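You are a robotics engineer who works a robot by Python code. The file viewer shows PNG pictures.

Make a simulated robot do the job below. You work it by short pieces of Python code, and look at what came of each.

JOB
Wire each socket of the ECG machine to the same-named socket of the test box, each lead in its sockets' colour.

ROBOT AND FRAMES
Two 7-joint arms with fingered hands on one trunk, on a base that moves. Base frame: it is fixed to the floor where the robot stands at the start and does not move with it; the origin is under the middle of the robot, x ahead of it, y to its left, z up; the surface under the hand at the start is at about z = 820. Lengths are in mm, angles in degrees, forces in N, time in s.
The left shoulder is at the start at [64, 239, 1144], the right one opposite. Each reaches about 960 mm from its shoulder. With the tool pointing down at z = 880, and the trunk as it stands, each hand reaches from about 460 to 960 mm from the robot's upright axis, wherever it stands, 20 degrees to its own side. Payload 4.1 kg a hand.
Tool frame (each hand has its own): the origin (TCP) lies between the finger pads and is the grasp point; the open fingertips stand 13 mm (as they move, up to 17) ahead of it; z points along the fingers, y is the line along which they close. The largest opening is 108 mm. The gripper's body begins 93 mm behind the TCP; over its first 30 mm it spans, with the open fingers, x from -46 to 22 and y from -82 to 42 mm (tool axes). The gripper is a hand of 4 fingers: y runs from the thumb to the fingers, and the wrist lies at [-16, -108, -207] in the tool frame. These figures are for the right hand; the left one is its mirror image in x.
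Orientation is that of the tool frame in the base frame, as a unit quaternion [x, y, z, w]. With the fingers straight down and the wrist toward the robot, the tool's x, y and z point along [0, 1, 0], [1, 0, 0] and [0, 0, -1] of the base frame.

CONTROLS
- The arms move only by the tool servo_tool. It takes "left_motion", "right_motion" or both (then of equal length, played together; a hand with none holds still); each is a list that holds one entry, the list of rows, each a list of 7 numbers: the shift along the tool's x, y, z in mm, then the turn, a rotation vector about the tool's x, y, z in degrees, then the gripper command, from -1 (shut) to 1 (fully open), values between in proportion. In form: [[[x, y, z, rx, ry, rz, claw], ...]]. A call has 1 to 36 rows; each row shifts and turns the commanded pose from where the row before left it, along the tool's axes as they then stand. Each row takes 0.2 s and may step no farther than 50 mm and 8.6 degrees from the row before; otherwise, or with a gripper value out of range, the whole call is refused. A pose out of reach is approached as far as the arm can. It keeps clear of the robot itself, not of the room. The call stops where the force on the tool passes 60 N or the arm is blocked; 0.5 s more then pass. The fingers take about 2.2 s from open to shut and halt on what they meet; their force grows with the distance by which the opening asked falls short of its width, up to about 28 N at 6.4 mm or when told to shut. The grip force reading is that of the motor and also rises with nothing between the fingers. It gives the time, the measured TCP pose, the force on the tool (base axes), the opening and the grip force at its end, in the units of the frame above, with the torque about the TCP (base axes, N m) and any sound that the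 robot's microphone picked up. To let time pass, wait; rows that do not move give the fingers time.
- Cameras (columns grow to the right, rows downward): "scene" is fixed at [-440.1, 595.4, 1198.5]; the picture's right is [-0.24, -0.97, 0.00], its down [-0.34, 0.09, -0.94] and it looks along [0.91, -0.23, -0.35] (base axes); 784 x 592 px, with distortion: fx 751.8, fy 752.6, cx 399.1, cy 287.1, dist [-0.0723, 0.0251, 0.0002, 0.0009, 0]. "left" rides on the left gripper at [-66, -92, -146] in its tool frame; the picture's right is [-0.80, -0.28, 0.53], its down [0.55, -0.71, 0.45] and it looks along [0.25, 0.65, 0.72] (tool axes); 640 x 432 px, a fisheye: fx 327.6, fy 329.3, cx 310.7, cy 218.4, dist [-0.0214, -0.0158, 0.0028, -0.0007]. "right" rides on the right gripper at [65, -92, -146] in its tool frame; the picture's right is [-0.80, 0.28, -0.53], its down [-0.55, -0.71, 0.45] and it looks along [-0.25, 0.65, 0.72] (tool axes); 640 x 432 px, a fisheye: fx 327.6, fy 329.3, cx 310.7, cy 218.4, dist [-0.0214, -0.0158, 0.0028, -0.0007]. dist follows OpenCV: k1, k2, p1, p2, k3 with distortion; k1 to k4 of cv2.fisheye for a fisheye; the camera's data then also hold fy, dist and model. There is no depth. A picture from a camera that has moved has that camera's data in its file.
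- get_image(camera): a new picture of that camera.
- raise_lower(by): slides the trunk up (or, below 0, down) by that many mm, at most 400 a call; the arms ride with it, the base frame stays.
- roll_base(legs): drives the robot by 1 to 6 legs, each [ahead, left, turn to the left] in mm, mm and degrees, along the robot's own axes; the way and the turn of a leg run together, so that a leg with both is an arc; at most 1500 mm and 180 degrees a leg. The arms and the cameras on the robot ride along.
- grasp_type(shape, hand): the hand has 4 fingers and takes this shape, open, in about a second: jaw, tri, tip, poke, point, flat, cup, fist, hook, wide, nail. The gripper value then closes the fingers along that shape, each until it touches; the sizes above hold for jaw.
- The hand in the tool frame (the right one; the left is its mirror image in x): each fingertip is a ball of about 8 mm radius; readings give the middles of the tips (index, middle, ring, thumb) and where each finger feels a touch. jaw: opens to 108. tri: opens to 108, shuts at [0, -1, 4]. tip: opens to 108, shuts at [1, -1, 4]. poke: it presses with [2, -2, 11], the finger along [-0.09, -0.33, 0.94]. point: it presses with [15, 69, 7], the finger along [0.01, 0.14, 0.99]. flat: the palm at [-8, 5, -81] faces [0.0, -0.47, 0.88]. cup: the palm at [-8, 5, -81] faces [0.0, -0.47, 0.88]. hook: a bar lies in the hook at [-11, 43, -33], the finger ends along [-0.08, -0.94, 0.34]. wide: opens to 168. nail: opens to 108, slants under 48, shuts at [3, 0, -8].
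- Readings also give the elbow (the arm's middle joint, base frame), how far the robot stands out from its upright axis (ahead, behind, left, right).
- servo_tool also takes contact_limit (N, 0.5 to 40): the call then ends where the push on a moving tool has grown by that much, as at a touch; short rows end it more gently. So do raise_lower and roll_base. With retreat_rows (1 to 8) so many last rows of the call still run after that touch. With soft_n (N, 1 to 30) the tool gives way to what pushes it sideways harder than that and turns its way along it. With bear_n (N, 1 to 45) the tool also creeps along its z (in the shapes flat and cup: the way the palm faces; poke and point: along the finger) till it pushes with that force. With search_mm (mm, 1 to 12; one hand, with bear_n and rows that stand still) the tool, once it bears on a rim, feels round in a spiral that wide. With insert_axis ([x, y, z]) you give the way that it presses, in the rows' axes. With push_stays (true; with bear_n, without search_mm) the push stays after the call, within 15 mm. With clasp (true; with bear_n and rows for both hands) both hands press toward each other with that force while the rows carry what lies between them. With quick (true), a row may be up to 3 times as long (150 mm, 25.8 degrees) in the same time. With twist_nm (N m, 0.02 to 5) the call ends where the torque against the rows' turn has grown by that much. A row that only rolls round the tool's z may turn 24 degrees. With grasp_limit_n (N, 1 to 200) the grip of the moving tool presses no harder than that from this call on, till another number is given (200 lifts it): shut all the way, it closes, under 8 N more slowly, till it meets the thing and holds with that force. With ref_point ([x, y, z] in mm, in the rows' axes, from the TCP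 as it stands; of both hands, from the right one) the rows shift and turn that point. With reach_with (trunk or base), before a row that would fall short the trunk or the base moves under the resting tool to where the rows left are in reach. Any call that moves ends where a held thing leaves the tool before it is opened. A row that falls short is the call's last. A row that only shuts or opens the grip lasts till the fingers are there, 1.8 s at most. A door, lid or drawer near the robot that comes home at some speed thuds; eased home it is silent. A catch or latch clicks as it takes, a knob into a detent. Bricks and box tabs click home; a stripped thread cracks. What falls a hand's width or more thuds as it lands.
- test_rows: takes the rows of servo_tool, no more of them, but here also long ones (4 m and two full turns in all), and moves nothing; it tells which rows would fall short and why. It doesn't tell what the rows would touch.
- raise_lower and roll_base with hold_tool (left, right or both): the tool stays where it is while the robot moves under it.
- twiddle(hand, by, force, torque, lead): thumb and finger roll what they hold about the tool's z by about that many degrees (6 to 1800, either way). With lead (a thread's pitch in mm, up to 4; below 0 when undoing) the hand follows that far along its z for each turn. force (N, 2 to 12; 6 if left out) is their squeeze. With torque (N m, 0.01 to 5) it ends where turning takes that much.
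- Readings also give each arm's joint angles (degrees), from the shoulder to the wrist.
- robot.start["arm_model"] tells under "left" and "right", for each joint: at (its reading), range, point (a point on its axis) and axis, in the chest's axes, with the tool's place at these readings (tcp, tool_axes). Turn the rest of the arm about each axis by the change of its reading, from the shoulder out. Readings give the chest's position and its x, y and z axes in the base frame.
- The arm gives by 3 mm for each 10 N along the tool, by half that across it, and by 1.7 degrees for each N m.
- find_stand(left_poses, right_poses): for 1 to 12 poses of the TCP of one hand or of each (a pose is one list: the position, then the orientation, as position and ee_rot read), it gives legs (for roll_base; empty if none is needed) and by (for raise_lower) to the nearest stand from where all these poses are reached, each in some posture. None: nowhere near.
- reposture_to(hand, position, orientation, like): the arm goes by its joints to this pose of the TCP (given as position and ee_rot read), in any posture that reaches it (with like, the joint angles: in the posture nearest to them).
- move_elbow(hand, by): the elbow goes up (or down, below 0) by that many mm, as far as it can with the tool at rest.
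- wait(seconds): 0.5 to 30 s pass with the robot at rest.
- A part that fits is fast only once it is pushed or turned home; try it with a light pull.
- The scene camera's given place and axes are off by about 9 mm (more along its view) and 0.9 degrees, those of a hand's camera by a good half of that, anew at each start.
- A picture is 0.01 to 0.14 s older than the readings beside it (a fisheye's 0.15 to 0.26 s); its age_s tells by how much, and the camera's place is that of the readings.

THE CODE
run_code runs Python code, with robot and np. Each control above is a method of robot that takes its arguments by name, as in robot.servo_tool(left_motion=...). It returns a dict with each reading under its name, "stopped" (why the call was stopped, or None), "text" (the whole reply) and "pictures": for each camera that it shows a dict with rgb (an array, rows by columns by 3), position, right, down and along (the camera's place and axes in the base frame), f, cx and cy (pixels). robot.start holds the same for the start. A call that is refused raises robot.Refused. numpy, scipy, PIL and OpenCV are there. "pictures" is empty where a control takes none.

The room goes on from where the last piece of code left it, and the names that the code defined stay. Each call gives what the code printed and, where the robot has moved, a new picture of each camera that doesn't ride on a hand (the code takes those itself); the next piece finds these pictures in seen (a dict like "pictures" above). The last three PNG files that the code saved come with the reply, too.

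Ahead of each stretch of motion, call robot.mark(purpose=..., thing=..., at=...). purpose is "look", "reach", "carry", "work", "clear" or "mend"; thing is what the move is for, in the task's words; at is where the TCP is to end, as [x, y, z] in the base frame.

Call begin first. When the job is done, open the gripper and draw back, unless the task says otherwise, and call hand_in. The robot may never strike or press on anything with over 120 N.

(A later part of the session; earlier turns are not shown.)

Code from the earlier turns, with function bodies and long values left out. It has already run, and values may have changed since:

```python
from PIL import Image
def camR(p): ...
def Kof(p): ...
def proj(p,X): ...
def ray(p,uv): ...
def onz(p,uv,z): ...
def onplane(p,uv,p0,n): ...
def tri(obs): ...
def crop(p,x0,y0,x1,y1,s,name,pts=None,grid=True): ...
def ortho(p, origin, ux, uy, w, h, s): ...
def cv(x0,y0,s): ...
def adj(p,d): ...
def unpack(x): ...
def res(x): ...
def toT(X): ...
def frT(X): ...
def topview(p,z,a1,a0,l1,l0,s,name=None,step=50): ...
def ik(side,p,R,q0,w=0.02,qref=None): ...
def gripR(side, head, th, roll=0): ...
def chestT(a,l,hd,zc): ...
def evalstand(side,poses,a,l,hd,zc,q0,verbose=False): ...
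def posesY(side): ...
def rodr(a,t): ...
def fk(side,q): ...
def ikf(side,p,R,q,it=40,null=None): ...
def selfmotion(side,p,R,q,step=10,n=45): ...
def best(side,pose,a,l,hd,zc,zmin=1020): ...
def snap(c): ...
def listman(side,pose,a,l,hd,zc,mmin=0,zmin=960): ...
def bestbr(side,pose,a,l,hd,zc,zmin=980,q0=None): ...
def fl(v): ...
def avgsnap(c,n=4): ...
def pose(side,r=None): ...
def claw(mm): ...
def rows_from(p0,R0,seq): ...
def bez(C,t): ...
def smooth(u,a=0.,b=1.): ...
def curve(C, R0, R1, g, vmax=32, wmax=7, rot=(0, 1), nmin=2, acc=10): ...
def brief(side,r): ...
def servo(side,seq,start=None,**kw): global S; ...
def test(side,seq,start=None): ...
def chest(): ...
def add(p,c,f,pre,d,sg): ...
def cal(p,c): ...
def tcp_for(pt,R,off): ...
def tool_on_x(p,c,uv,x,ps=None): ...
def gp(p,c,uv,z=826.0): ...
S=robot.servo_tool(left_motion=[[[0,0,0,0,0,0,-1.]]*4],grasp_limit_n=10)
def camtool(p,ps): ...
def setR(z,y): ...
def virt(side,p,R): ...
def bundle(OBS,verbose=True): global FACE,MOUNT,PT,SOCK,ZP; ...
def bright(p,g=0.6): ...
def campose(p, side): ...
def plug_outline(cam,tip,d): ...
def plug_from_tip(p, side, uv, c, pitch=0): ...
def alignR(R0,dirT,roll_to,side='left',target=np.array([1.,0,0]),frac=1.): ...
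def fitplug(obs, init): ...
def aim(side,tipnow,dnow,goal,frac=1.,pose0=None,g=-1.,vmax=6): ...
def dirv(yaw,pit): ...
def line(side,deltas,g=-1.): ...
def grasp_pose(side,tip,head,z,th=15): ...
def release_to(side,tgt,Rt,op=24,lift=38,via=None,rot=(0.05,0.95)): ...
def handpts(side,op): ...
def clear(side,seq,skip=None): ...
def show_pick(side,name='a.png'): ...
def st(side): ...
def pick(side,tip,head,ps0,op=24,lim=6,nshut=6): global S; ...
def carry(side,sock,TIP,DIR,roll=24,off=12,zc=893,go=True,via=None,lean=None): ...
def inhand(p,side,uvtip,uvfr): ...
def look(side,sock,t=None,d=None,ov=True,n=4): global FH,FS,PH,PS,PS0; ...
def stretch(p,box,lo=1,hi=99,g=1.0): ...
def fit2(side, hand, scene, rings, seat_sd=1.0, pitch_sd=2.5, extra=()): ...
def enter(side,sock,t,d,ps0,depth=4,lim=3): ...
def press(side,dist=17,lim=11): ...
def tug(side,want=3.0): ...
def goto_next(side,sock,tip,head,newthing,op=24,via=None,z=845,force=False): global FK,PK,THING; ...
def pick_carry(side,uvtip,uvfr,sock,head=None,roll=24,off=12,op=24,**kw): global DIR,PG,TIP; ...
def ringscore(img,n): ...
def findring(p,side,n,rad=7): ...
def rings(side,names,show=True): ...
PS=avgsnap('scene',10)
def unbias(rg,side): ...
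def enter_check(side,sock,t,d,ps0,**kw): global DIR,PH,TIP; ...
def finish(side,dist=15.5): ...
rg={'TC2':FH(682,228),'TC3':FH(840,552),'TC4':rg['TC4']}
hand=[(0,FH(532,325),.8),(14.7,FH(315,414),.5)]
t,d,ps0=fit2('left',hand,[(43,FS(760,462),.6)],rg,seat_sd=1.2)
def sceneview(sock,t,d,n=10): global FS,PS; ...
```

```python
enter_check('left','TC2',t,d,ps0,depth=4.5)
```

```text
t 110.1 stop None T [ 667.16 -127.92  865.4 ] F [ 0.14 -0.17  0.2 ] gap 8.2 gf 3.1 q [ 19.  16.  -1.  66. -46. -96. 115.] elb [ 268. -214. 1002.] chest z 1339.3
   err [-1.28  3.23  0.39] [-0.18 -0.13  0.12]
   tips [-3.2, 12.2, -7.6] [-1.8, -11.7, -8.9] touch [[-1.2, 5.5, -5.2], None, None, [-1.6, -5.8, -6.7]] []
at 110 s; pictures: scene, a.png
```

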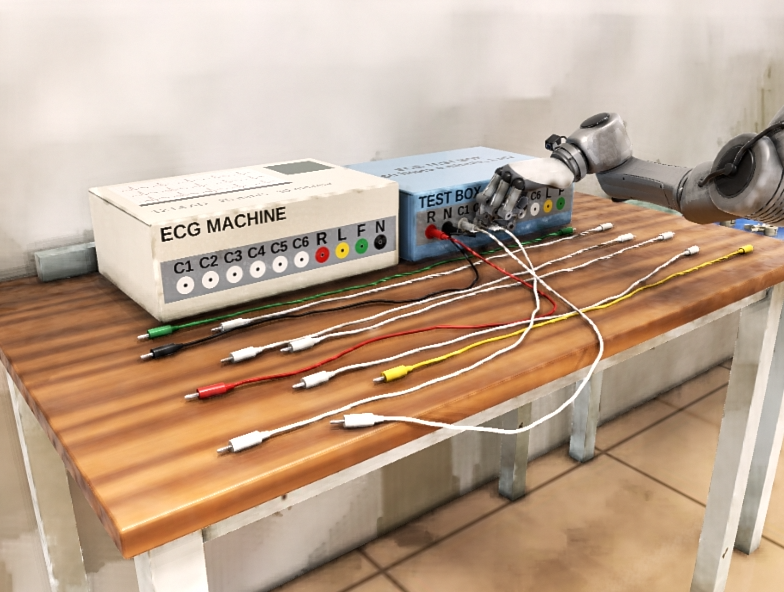

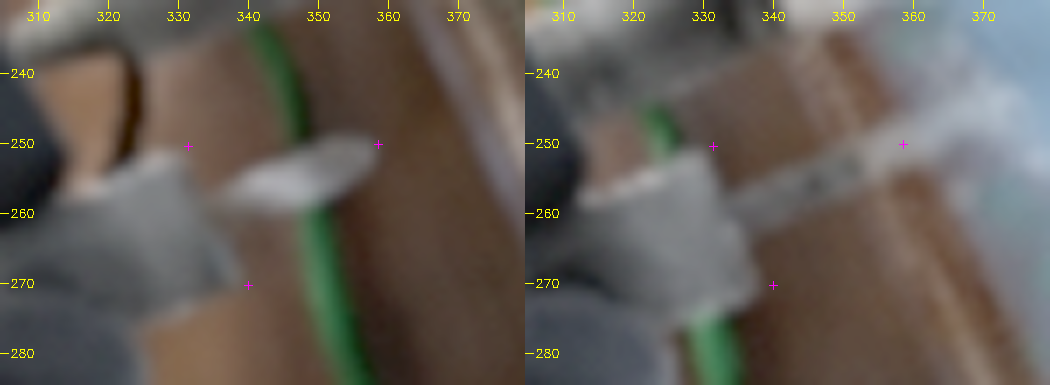

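```python
if finish('left',dist=16.5): goto_next('left','TC2',PT['tw3'],-90,"white lead's plug")
```

```text
t 112.4 stop stopped in row 9 (left hand): the force on the tool changed by as much as was asked; the commanded pose now lies on the row's line, as far along as the tool got T [ 676.76 -129.16  866.  ] F [-0.55 -0.52  0.7 ] gap 5.2 gf 20.9 q [ 20.  16.  -1.  64. -45. -95. 116.] elb [ 279. -215. 1006.] chest z 1338.7
   err [-6.9  -1.24  0.6 ] [ 0.08 -0.22 -0.15]
   tips [-3.0, 9.5, -8.3] [-2.4, -10.3, -8.9] touch [[-0.8, 4.4, -4.2], None, None, [-0.1, -5.4, -3.5]] []
no snap
at 112 s; pictures: scene
```

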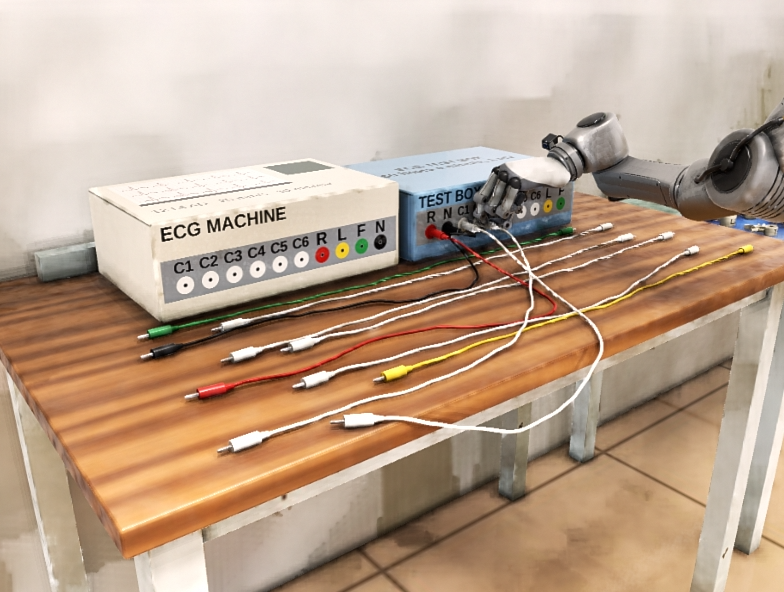

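```python
def press(side,dist=17,lim=17,first=True):
    ds=[[0.5,0,0],[1,0,0]] if first else []
    n=max(3,int(dist/2.2))
    seq=line(side,ds+[[a,0,0] for a in np.linspace(1 if first else 0,dist,n+1)[1:]]+[[dist,0,0]])
    servo(side,seq,contact_limit=lim,grasp_limit_n=20);st(side)
    return 'snap' in S['text']
def finish(side,dist=16.5,first=True):
    if not press(side,dist=dist,first=first):print('no snap');return False
    a=pose(side)[0][0];tug(side)
    F=toT(S[side+'_mean force'])[0];moved=a-pose(side)[0][0];print('pull',F,'moved',moved)
    return F>1.2
if finish('left',dist=8.5,first=False): goto_next('left','TC2',PT['tw3'],-90,"white lead's plug")
```

```text
t 113.7 stop None T [ 680.77 -128.72  867.7 ] F [-10.37  -2.02   0.7 ] gap 6.0 gf 20.0 q [ 22.  17.  -1.  62. -45. -94. 116.] elb [ 286. -217. 1010.] chest z 1336.9
   err [-4.49  0.44  1.7 ] [-0.01  0.07  0.24]
   tips [-5.0, 10.5, -8.5] [-2.4, -10.3, -8.9] touch [[-5.4, 6.5, -4.1], None, None, [0.6, -5.1, -5.1]] []
no snap
at 114 s; pictures: scene
```

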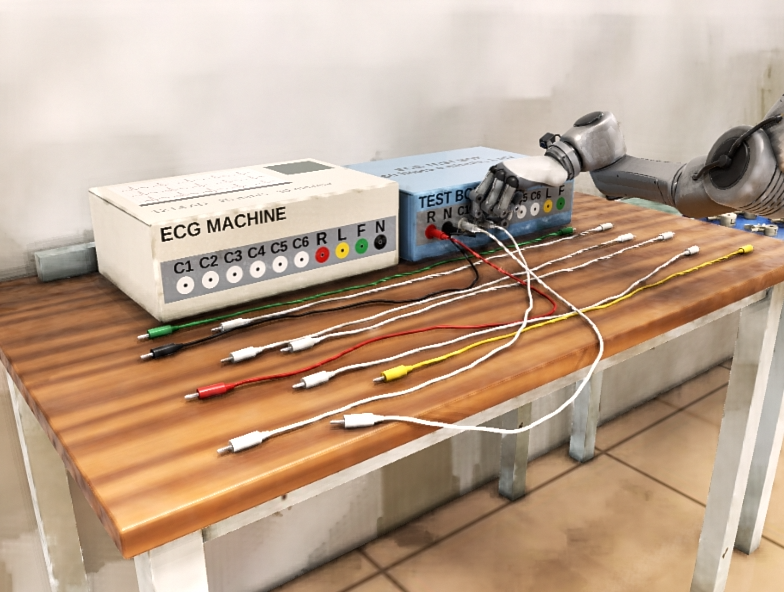

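```python
print(S['text'][-300:])
sceneview('TC2',PT['TC2']+[14.7,0,0],dirv(0,0),n=6)
PH=avgsnap('left',2);crop(bright(PH,.55),255,205,365,295,6,'a.png');print(toT(PH['position']))
```

```text
ow a turn about the tool's z of: [360.0, -70.0]
trunk travel left (down, up): [-845.0, 95.0]
robot x, y, heading: [101.4, -418.3, 0.1]
stands out: [695.0, 289.0, 610.0, 386.0]
chest position: [102.9, -420.8, 1336.9]
chest axes: [[1.0, -0.0002, -0.0031], [0.0002, 1.0, -0.0002], [0.0031, 0.0002, 1.0]]
[ 702.18 -277.57  975.8 ]
at 114 s; pictures: b.png, a.png
```

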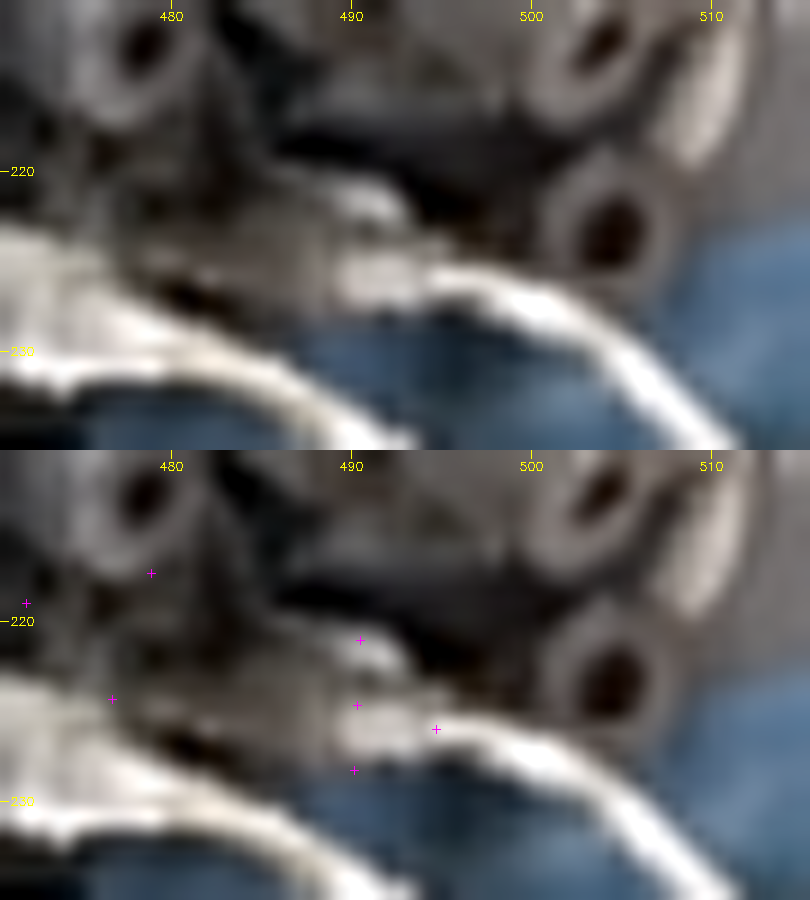

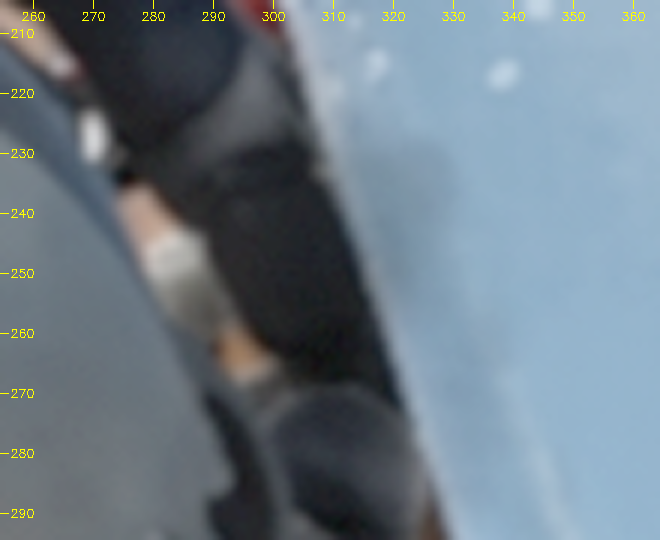

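```python
seq=line('left',[[1.2,0,0],[2.4,0,0],[3.5,0,0],[3.5,0,0]])
servo('left',seq,contact_limit=9);st('left')
```

```text
t 115.0 stop None T [ 683.82 -128.74  866.2 ] F [-12.89  -0.05   1.3 ] gap 4.7 gf 20.1 q [ 22.  17.  -0.  62. -45. -94. 116.] elb [ 288. -218. 1011.] chest z 1338.3
   err [-0.45 -0.02 -1.5 ] [0.13 0.08 0.04]
   tips [-5.0, 10.5, -8.5] [-2.4, -10.3, -8.9] touch [[-4.6, 5.5, -3.9], None, None, [0.1, -3.7, -5.6]] ['heard: snap']
at 115 s; pictures: scene
```

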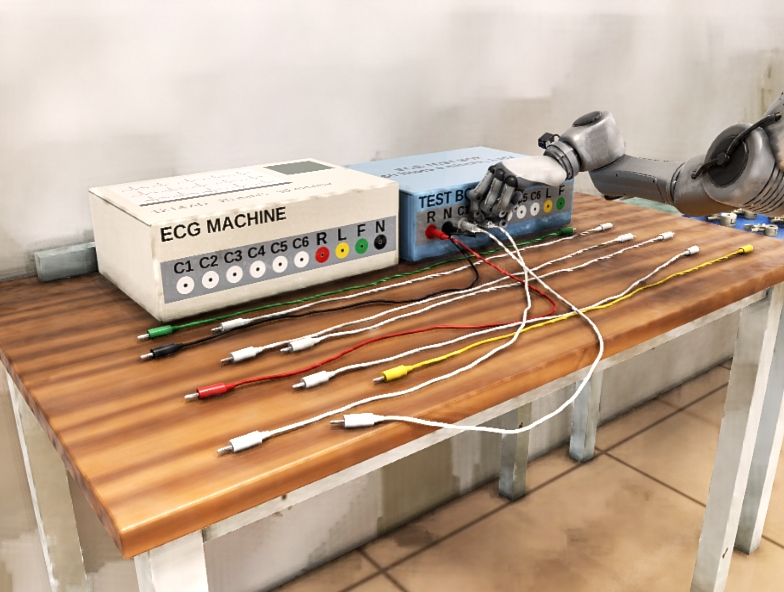

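```python
tug('left')
if toT(S['left_mean force'])[0]>1.2: goto_next('left','TC2',PT['tw3'],-90,"white lead's plug")
```

```text
t 115.9 stop None T [ 683.2  -128.91  866.2 ] F [ 2.78 -0.12  2.7 ] gap 4.8 gf 19.9 q [ 21.  17.  -0.  63. -45. -94. 116.] elb [ 282. -216. 1012.] chest z 1338.5
   err [ 6.12 -0.17  0.  ] [-0.13 -0.08 -0.04]
   tips [-5.9, 10.3, -7.7] [-2.4, -10.3, -8.9] touch [[-5.2, 5.9, -3.6], None, None, [0.6, -4.2, -5.1]] []
   mean [1.6  0.1  1.88]
24 {'box': (np.float64(3.0), 'tIP1', 0), 'plug': (np.float64(7.5), 'itip', 2, 'TC1')} every row is in reach
t 117.4 stop None T [ 678.9  -134.02  878.3 ] F [0.35 0.06 0.  ] gap 24.7 gf 0.1 q [ 21.  16.  -0.  65. -46. -96. 114.] elb [ 283. -217. 1008.] chest z 1338.5
   err [-1.6   0.37 -0.18] [-0.04  0.17 -0.2 ]
t 121.6 stop None T [ 539.04 -438.39  846.3 ] F [-0.38 -0.38  0.2 ] gap 24.7 gf 0.0 q [  3.  18. -23. 108.  -4. -70.  58.] elb [ 173. -160.  973.] chest z 1338.9
   err [-1.35  0.19  1.3 ] [ 0.21 -0.12 -0.34]
at 122 s; pictures: scene, a.png, b.png
```

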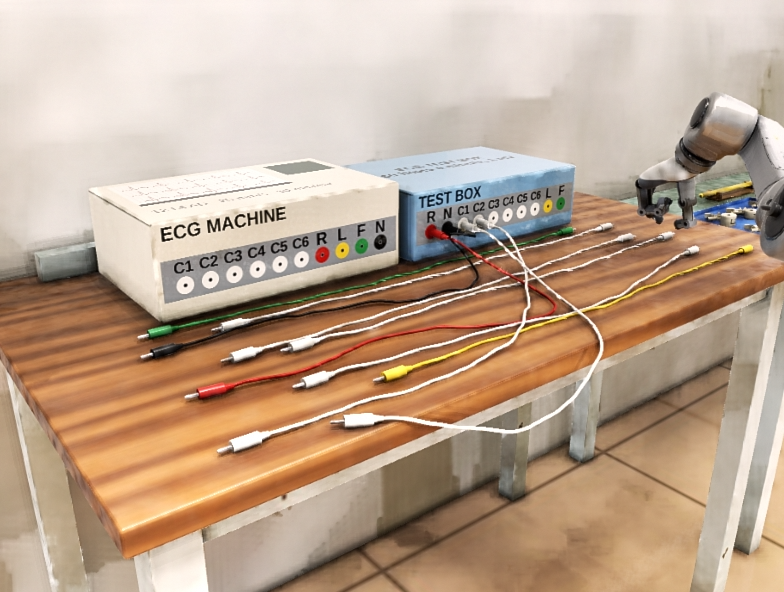

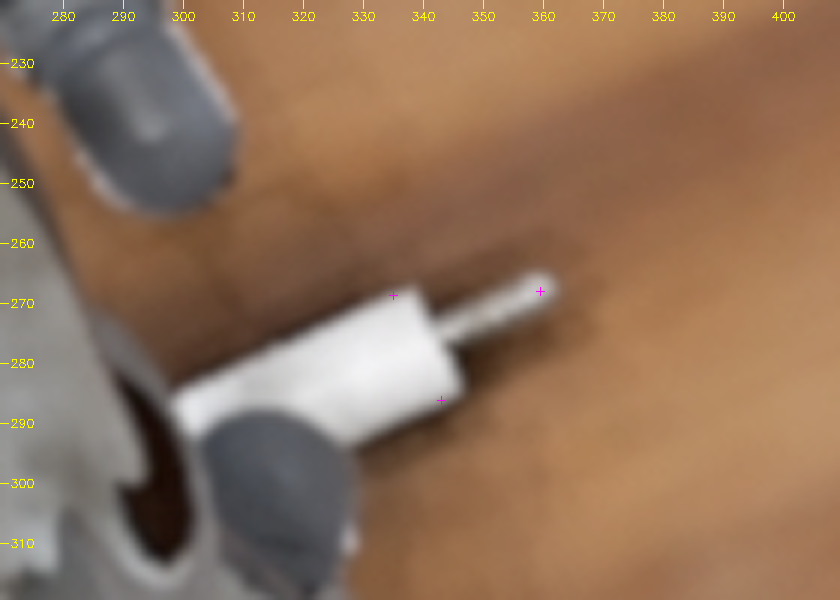

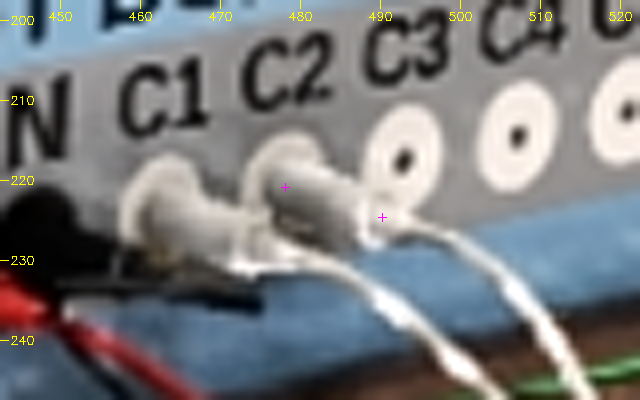

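```python
BACK=33.0
pick_carry('left',FK(560,284),FK(439,340),'TC3',head=-90,off=16)
rg=unbias(rings('left',['TC3','TC4','TC5'],show=False),'left')
```

```text
[ 540.1  -472.49  825.6 ] [ 540.12 -458.74  825.6 ] -90.06943574216578
t 123.5 stop None T [ 539.17 -438.33  820.3 ] F [ 0.35 -0.7  -1.1 ] gap 24.7 gf 0.0 q [  2.  17. -23. 104.  -4. -66.  59.] elb [ 168. -157.  972.] chest z 1338.9
   err [-0.95  2.36 -1.2 ] [-0.07  0.16  0.04]
t 125.8 stop None T [ 539.39 -437.34  819.3 ] F [0.41 0.69 3.  ] gap 8.1 gf 5.6 q [  2.  17. -23. 104.  -4. -66.  59.] elb [ 165. -159.  971.] chest z 1338.9
   tips [-3.5, 12.1, -7.4] [-2.6, -11.3, -9.4] touch [[-0.7, 7.2, -5.0], None, None, [-1.0, -4.8, -7.6]] []
27 {'box': (np.float64(26.8), 'cam', 26), 'plug': (np.float64(18.1), 'itip', 26, 'TC2')} every row is in reach
t 132.5 stop None T [ 646.66 -166.43  864.3 ] F [ 0.55 -0.24 -0.2 ] gap 6.3 gf 2.6 q [  20.   13.   -2.   67.  -48. -101.  117.] elb [ 265. -235.  998.] chest z 1338.8
   err [-1.09 -0.49 -1.51] [-0.14  0.08  0.26]
   tips [-1.9, 12.0, -6.9] [-2.6, -11.3, -9.4] touch [[-1.7, 5.6, -6.5], None, None, [-0.9, -4.5, -6.0]] []
predicted socket - tip [16.06 -1.2   0.82] [ 1.  0. -0.]
ring TC3 [ 3.2 -4. ] 29.4
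ring TC4 [ 3.  -7.2] 91.5
ring TC5 [ 3.8 -8. ] 112.1
at 132 s; pictures: scene, c.png, a.png, b.png
```

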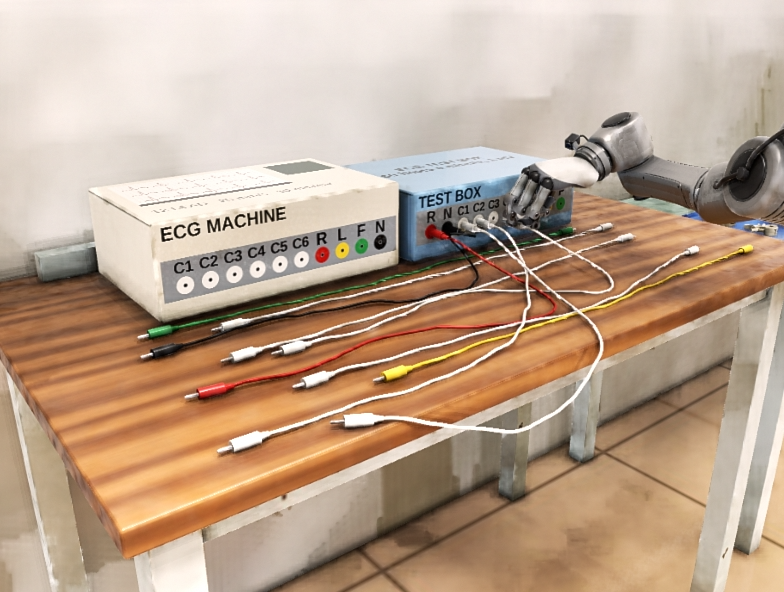

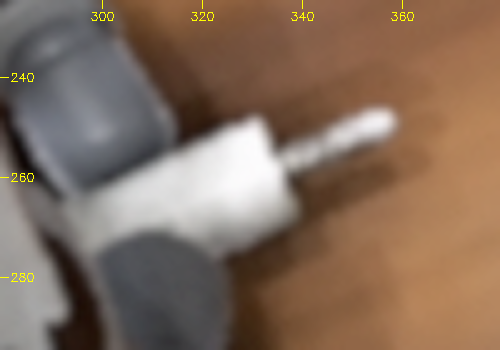

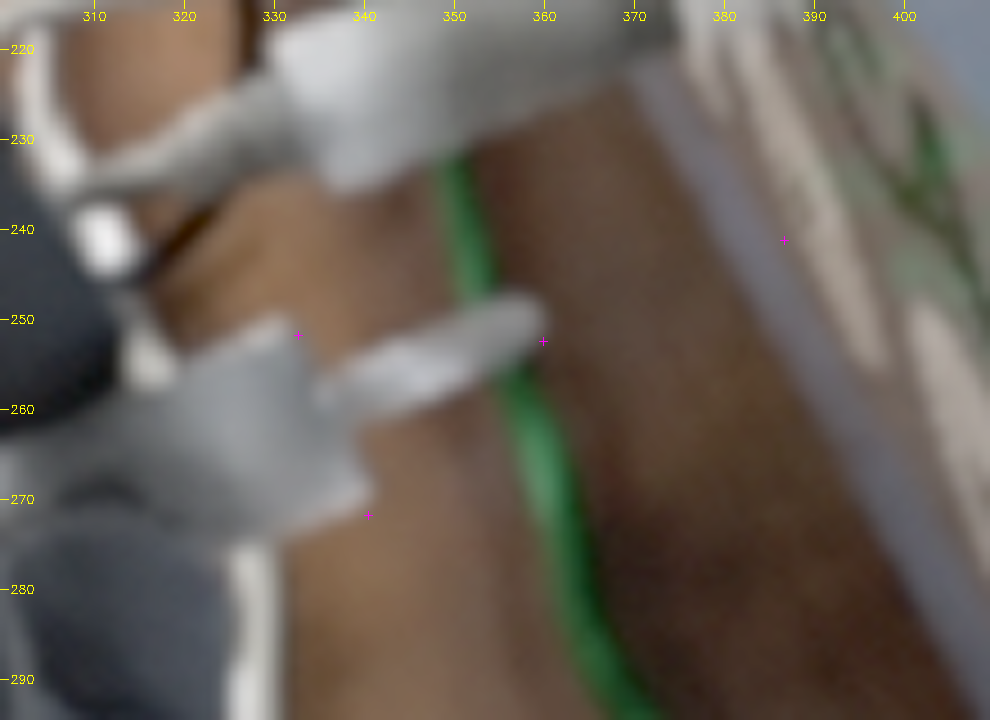

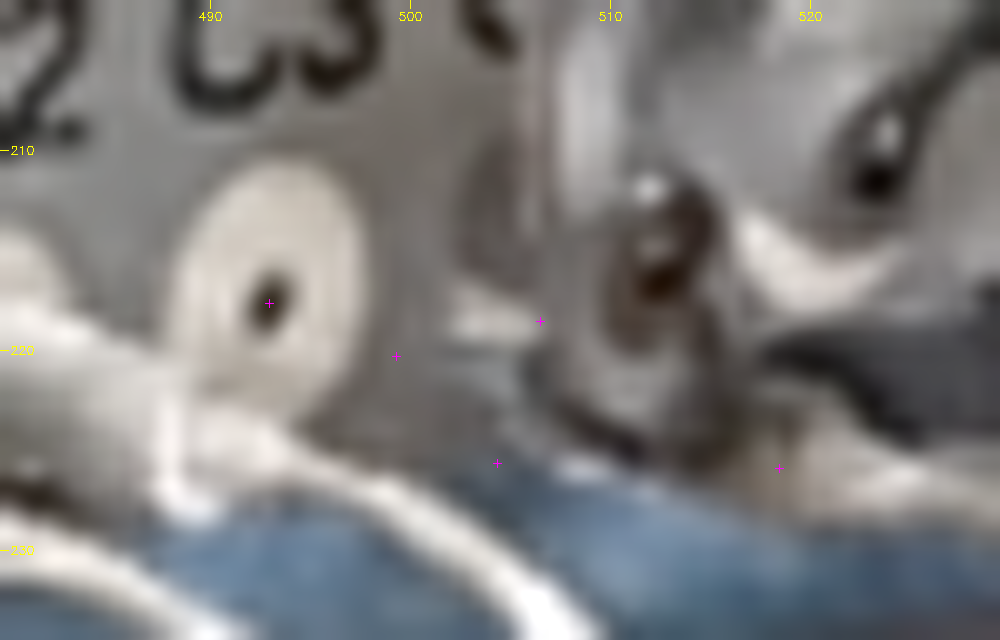

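```python
rg['TC3']=FH(809,203)
hand=[(0,FH(547,311),.8),(14.7,FH(330,406),.5)]
t,d,ps0=fit2('left',hand,[],rg);print(PT['TC3']-t)
t,d,ps0=fit2('left',hand,[(43,FS(815,457),.6),(14.7,FS(550,388),.7)],rg,seat_sd=1.2);print(PT['TC3']-t)
enter_check('left','TC3',t,d,ps0,depth=4.5)
```

```text
tip [ 678.29 -164.97  866.98] yaw,pitch [2.92 1.08] cam off [-2.22 -1.87 -1.21] sd [0.31 1.81 1.22 2.93 1.79] 
res [-0.1 -0.3  0.1  0.3 -1.2 -1.3  0.6  1.4  0.1  0.4 -2.2 -1.9 -1.2  0.5 -0.3  0. ] 
in tool [-32.38   1.17   6.38] [-0.97  0.    0.26] seat [ 0.   1.  -2.3]
[17.36 -0.83  0.94]
tip [ 678.3  -165.83  867.47] yaw,pitch [2.36 0.29] cam off [-2.26 -2.11 -0.96] sd [0.3  1.24 0.82 2.27 1.45] 
res [ 0.1 -0.1  0.   0.   0.1  0.7  0.1  0.2 -1.1 -1.1  0.6  1.5 -0.   0.4 -2.3 -2.1 -1.   0.4 -0.9  0.2] 
in tool [-32.53   0.69   5.93] [-0.96 -0.01  0.27] seat [ 0.    1.02 -3.1 ]
[17.35  0.03  0.45]
t 134.8 stop None T [ 667.98 -164.82  864.5 ] F [-1.83 -0.19 -0.2 ] gap 6.3 gf 2.7 q [ 22.  14.  -2.  63. -46. -98. 117.] elb [ 280. -234. 1005.] chest z 1338.8
   err [ 0.75  0.69 -0.28] [ 0.09 -0.1   0.47]
   tips [-1.9, 12.0, -6.9] [-2.6, -11.3, -9.4] touch [[-1.9, 6.4, -5.6], None, None, [-0.8, -5.4, -5.6]] []
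at 135 s; pictures: scene, a.png
```

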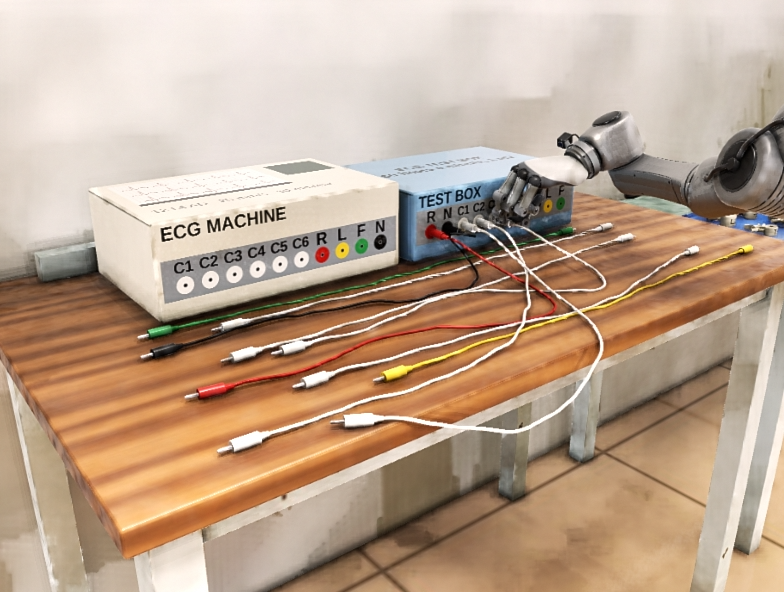

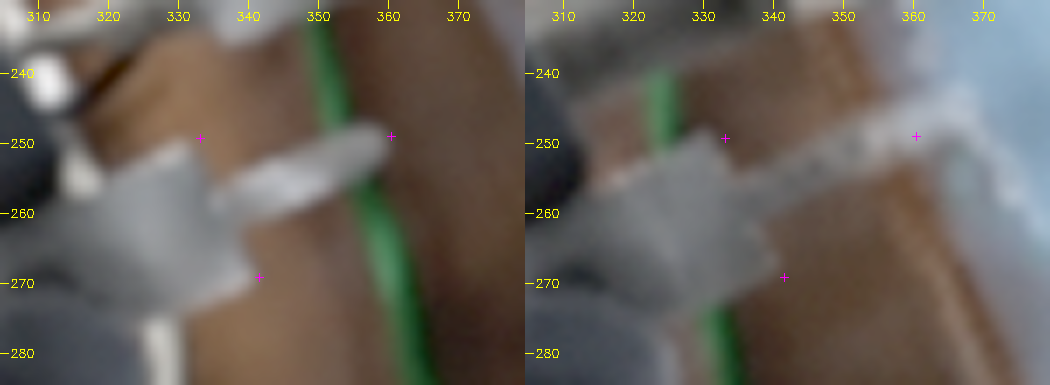

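```python
if finish('left',dist=18.5): goto_next('left','TC3',PT['tw1'],-90,"white lead's plug",via=[610,-395,905])
```

```text
t 137.5 stop None T [ 683.82 -163.76  865.2 ] F [-12.33  -0.52   1.2 ] gap 6.0 gf 19.6 q [ 25.  14.  -2.  59. -46. -97. 118.] elb [ 295. -242. 1016.] chest z 1338.1
   err [-2.66  1.06  0.7 ] [ 0.   -0.04  0.13]
   tips [-3.2, 9.4, -7.7] [-1.6, -10.3, -9.2] touch [[0.6, 6.1, -3.7], None, None, [-0.5, -3.8, -5.1]] ['heard: snap']
t 138.8 stop None T [ 682.51 -163.52  864.9 ] F [4.61 0.06 1.7 ] gap 5.7 gf 20.2 q [ 24.  14.  -2.  60. -46. -97. 118.] elb [ 292. -241. 1014.] chest z 1338.6
   err [ 5.19  0.24 -0.3 ] [-0.03 -0.16 -0.29]
   tips [-3.2, 9.4, -7.7] [-1.6, -10.3, -9.2] touch [[-0.1, 5.9, -4.2], None, None, [0.4, -4.1, -4.9]] []
   mean [ 3.77 -0.25  1.06]
pull 3.774916813356561 moved 1.3115900372044962
23 {'box': (np.float64(3.0), 'tIP1', 2), 'plug': (np.float64(7.1), 'itip', 2, 'TC2')} every row is in reach
t 140.3 stop None T [ 677.5  -169.51  877.1 ] F [ 0.54 -0.02  0.3 ] gap 24.2 gf 0.0 q [ 24.  14.  -2.  63. -47. -99. 116.] elb [ 291. -238. 1014.] chest z 1338.3
   err [-2.43 -0.47 -0.09] [0.03 0.2  0.16]
t 144.3 stop None T [ 638.45 -401.76  847.3 ] F [0.79 0.31 0.9 ] gap 23.9 gf 0.0 q [ 12.  22. -16.  95.   8. -64.  51.] elb [ 239. -161.  998.] chest z 1338.3
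   err [-4.25 -1.96  2.3 ] [-0.23  0.15 -0.28]
at 144 s; pictures: scene, a.png, b.png
```

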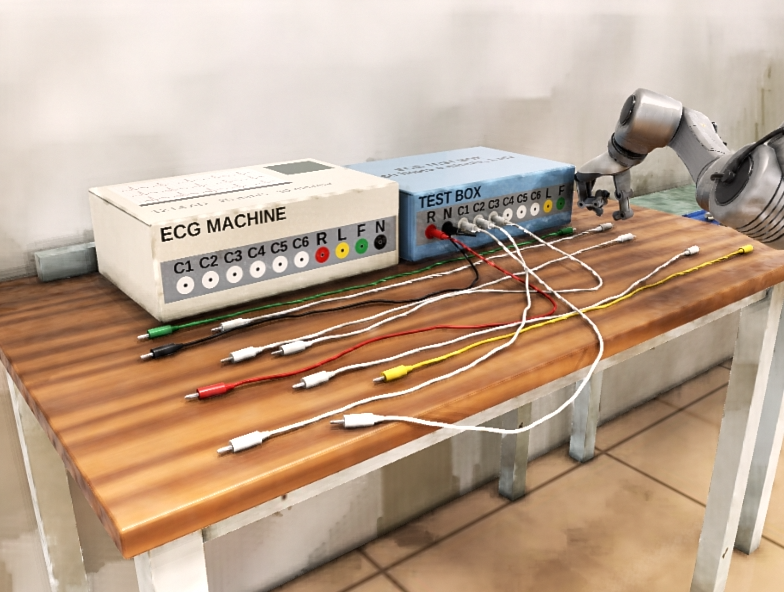

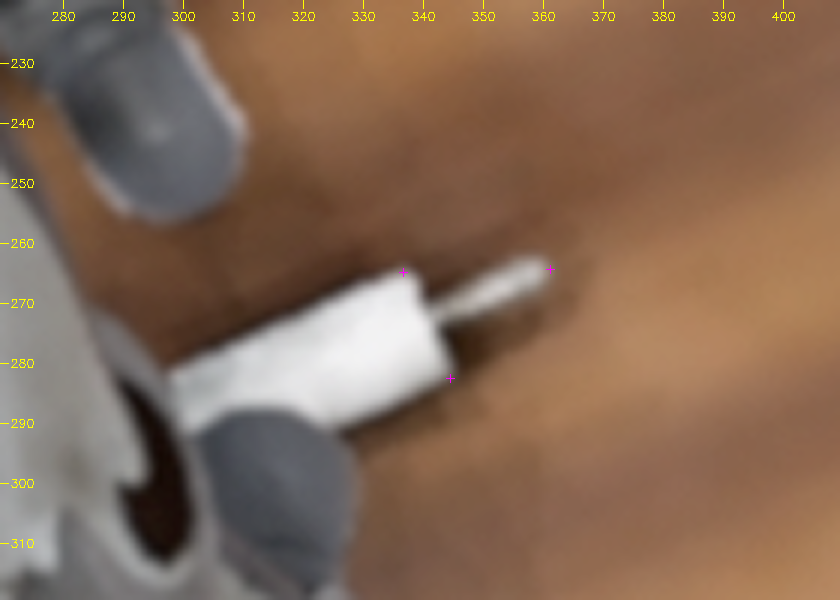

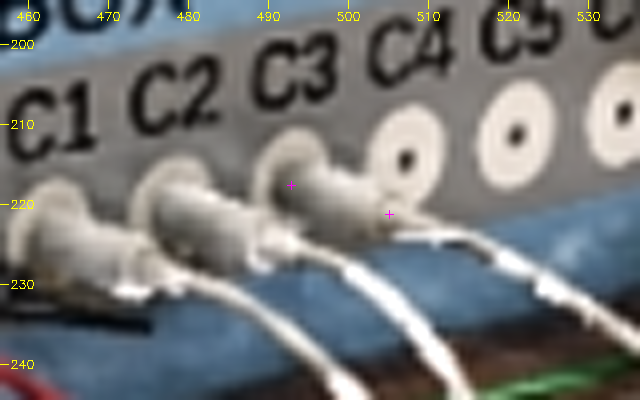

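```python
pick_carry('left',FK(549,268),FK(433,322),'TC4',head=-90,off=16)
rg=unbias(rings('left',['TC4','TC5','TC6'],show=False),'left')
```

```text
[ 642.82 -432.5   825.6 ] [ 642.7  -419.25  825.6 ] -89.50278234483315
t 145.4 stop None T [ 643.23 -399.8   822.1 ] F [0.43 0.25 0.8 ] gap 24.1 gf 0.1 q [ 12.  21. -16.  91.   7. -60.  51.] elb [ 235. -165.  997.] chest z 1338.3
   err [0.53 1.41 0.6 ] [-0.17  0.11  0.15]
t 147.7 stop None T [ 642.53 -399.17  819.9 ] F [-0.04 -0.85  3.8 ] gap 9.1 gf 5.7 q [ 12.  21. -16.  91.   7. -60.  51.] elb [ 235. -163.  990.] chest z 1338.2
   tips [-2.5, 11.2, -7.9] [-1.8, -12.0, -8.8] touch [[-1.0, 6.4, -4.9], None, None, [-0.8, -5.3, -6.7]] []
26 {'box': (np.float64(7.4), 'rMCP', 2), 'plug': (np.float64(18.1), 'itip', 25, 'TC3')} every row is in reach
t 153.4 stop None T [ 648.69 -200.81  865.2 ] F [-0.32 -0.73 -0.6 ] gap 6.7 gf 3.5 q [  23.   10.   -2.   64.  -49. -102.  119.] elb [ 268. -258. 1002.] chest z 1339.0
   err [ 0.98 -0.81 -0.61] [-0.1   0.12  0.04]
   tips [-2.6, 12.6, -7.9] [-2.1, -12.7, -8.4] touch [[-2.2, 6.4, -5.9], None, None, [-0.8, -4.6, -6.1]] []
predicted socket - tip [12.54  1.14  0.31] [ 1.  0. -0.]
ring TC4 [6.6 2.2] 17.6
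ring TC5 [ 4.  -6.8] 68.4
ring TC6 [ 5.4 -7. ] 97.1
at 153 s; pictures: scene, c.png, a.png, b.png
```

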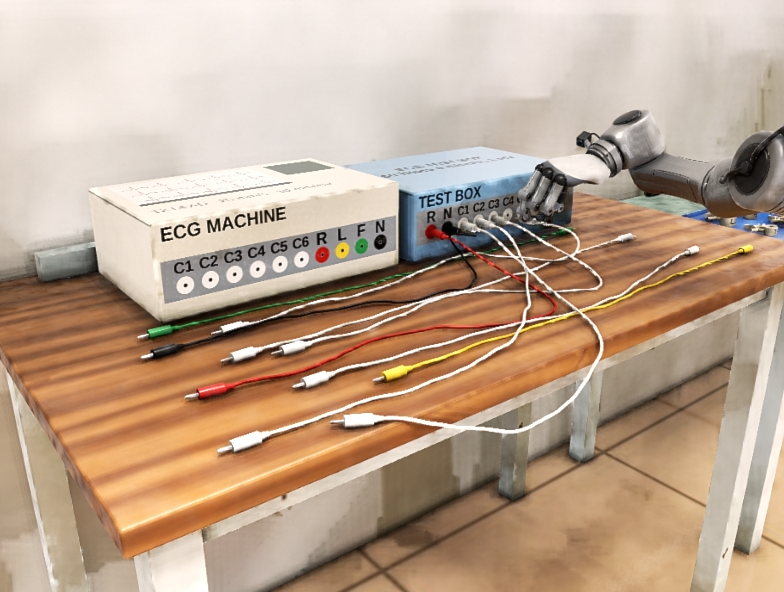

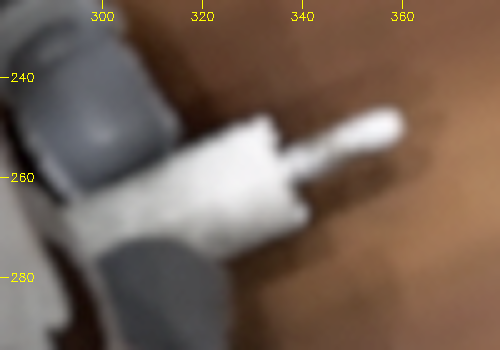

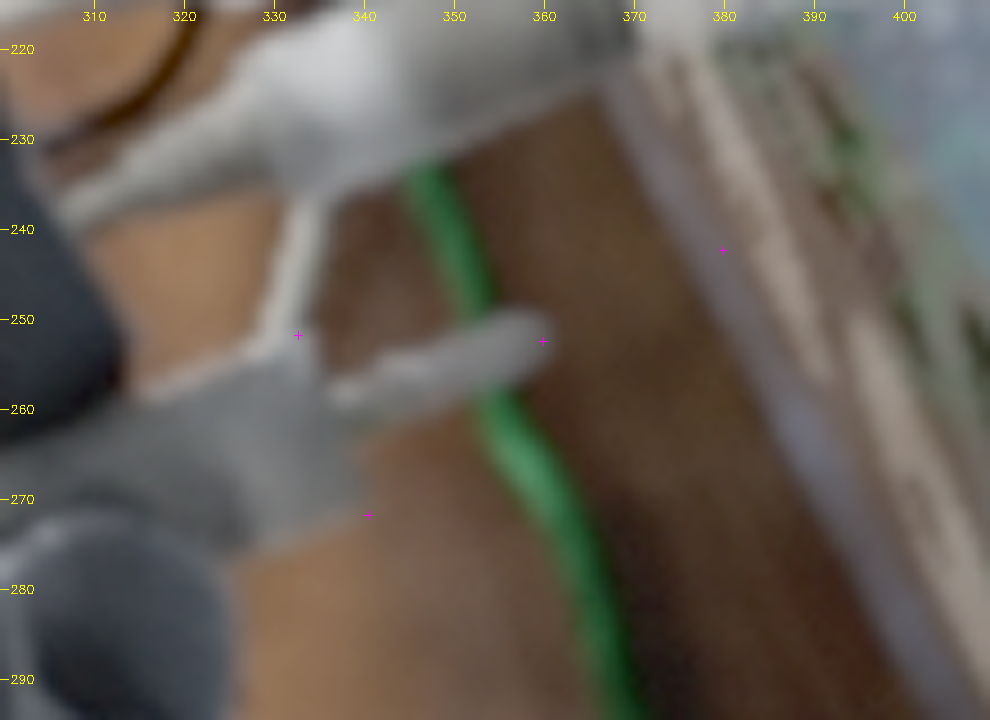

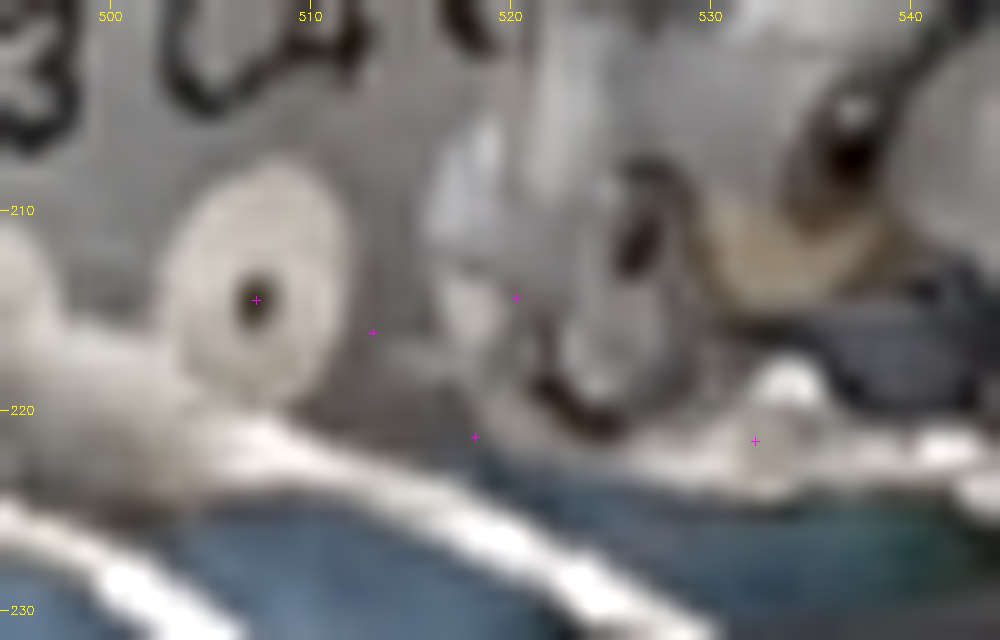

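```python
rg['TC4']=FH(761,225);rg['TC5']=FH(924,513)
hand=[(0,FH(558,335),.8),(14.7,FH(334,421),.5)]
t,d,ps0=fit2('left',hand,[],rg);print(PT['TC4']-t)
t,d,ps0=fit2('left',hand,[(43,FS(785,431),.6),(14.7,FS(520,383),.7),(0,FS(388,352),.9)],rg,seat_sd=1.2);print(PT['TC4']-t)
enter_check('left','TC4',t,d,ps0,depth=4.5)
```

```text
tip [ 681.32 -202.97  867.38] yaw,pitch [-0.21 -0.12] cam off [-2.65 -1.64 -0.57] sd [0.3  1.82 1.24 2.92 1.8 ] 
res [-0.3 -0.2  0.2  0.3 -1.6 -2.1  1.1  1.9 -0.2  0.5 -2.7 -1.6 -0.6  0.5 -0.3 -0. ] 
in tool [-32.28  -0.81   6.29] [-0.97 -0.05  0.26] seat [ 0.    0.95 -2.3 ]
[14.29  3.13  0.53]
tip [ 681.34 -201.78  866.48] yaw,pitch [ 1.39 -1.88] cam off [-2.63 -1.59 -0.6 ] sd [0.29 0.98 0.66 2.   1.31] 
res [-0.3 -0.   0.3 -0.   0.1  0.8  0.4 -0.3  0.3 -0.2 -1.7 -2.1  1.1  1.9 -0.2  0.6 -2.6 -1.6 -0.6  0.6 -0.3  0.9] 
in tool [-31.99  -0.12   7.51] [-0.95 -0.04  0.29] seat [ 0.    1.21 -2.36]
[14.27  1.93  1.44]
t 155.6 stop None T [ 667.96 -197.65  865.2 ] F [-1.64 -0.27  0.3 ] gap 6.5 gf 3.0 q [ 24.  11.  -3.  62. -49. -99. 120.] elb [ 278. -256. 1005.] chest z 1339.0
   err [ 0.6   2.37 -0.18] [ 0.11 -0.1   0.13]
   tips [-3.0, 10.4, -8.2] [-2.1, -12.7, -8.4] touch [[-2.2, 6.3, -6.4], None, None, [-0.7, -5.6, -5.4]] []
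at 156 s; pictures: scene, a.png
```

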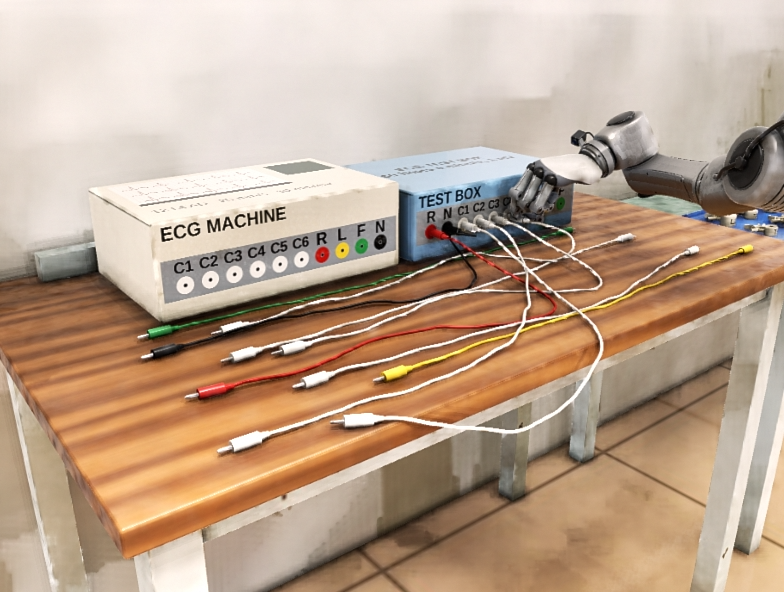

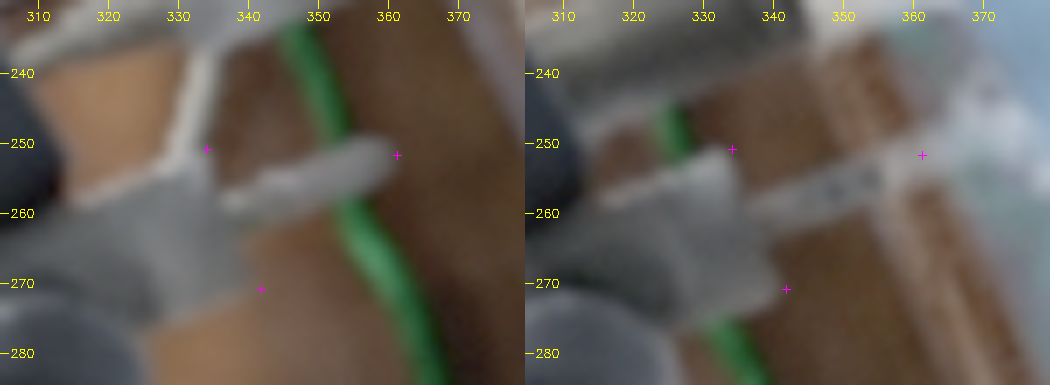

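```python
ok=finish('left',dist=18.5)
SCx=avgsnap('scene',4);PRx=avgsnap('right',2)
a=topview(cal(SCx,'scene'),823,720,420,-60,-500,2.2);b=topview(cal(PRx,'right'),823,720,420,-60,-500,2.2)
Image.fromarray(np.vstack([a,b])).save('a.png')
```

```text
t 158.3 stop None T [ 681.35 -198.46  867.  ] F [-15.84  -0.3    0.6 ] gap 5.3 gf 19.9 q [ 26.  12.  -2.  57. -48. -98. 121.] elb [ 294. -261. 1016.] chest z 1337.7
   err [-5.11 -0.82  1.8 ] [ 0.02  0.02 -0.11]
   tips [-3.1, 10.6, -7.4] [-2.2, -10.1, -8.7] touch [[-1.5, 6.2, -3.7], None, None, [-2.1, -5.4, -3.8]] ['heard: snap']
t 159.6 stop None T [ 680.8  -198.22  866.9 ] F [ 3.52 -0.44  0.8 ] gap 4.4 gf 20.5 q [ 25.  12.  -4.  59. -47. -99. 122.] elb [ 293. -256. 1013.] chest z 1339.0
   err [ 7.41  0.24 -0.1 ] [-0.18 -0.26 -0.22]
   tips [-3.1, 10.6, -7.4] [-2.2, -10.1, -8.7] touch [[-0.3, 6.0, -3.8], None, None, [0.7, -4.7, -3.3]] []
   mean [3.04 0.22 1.81]
pull 3.042481595872305 moved 0.5500270506189509
at 160 s; pictures: scene, a.png
```

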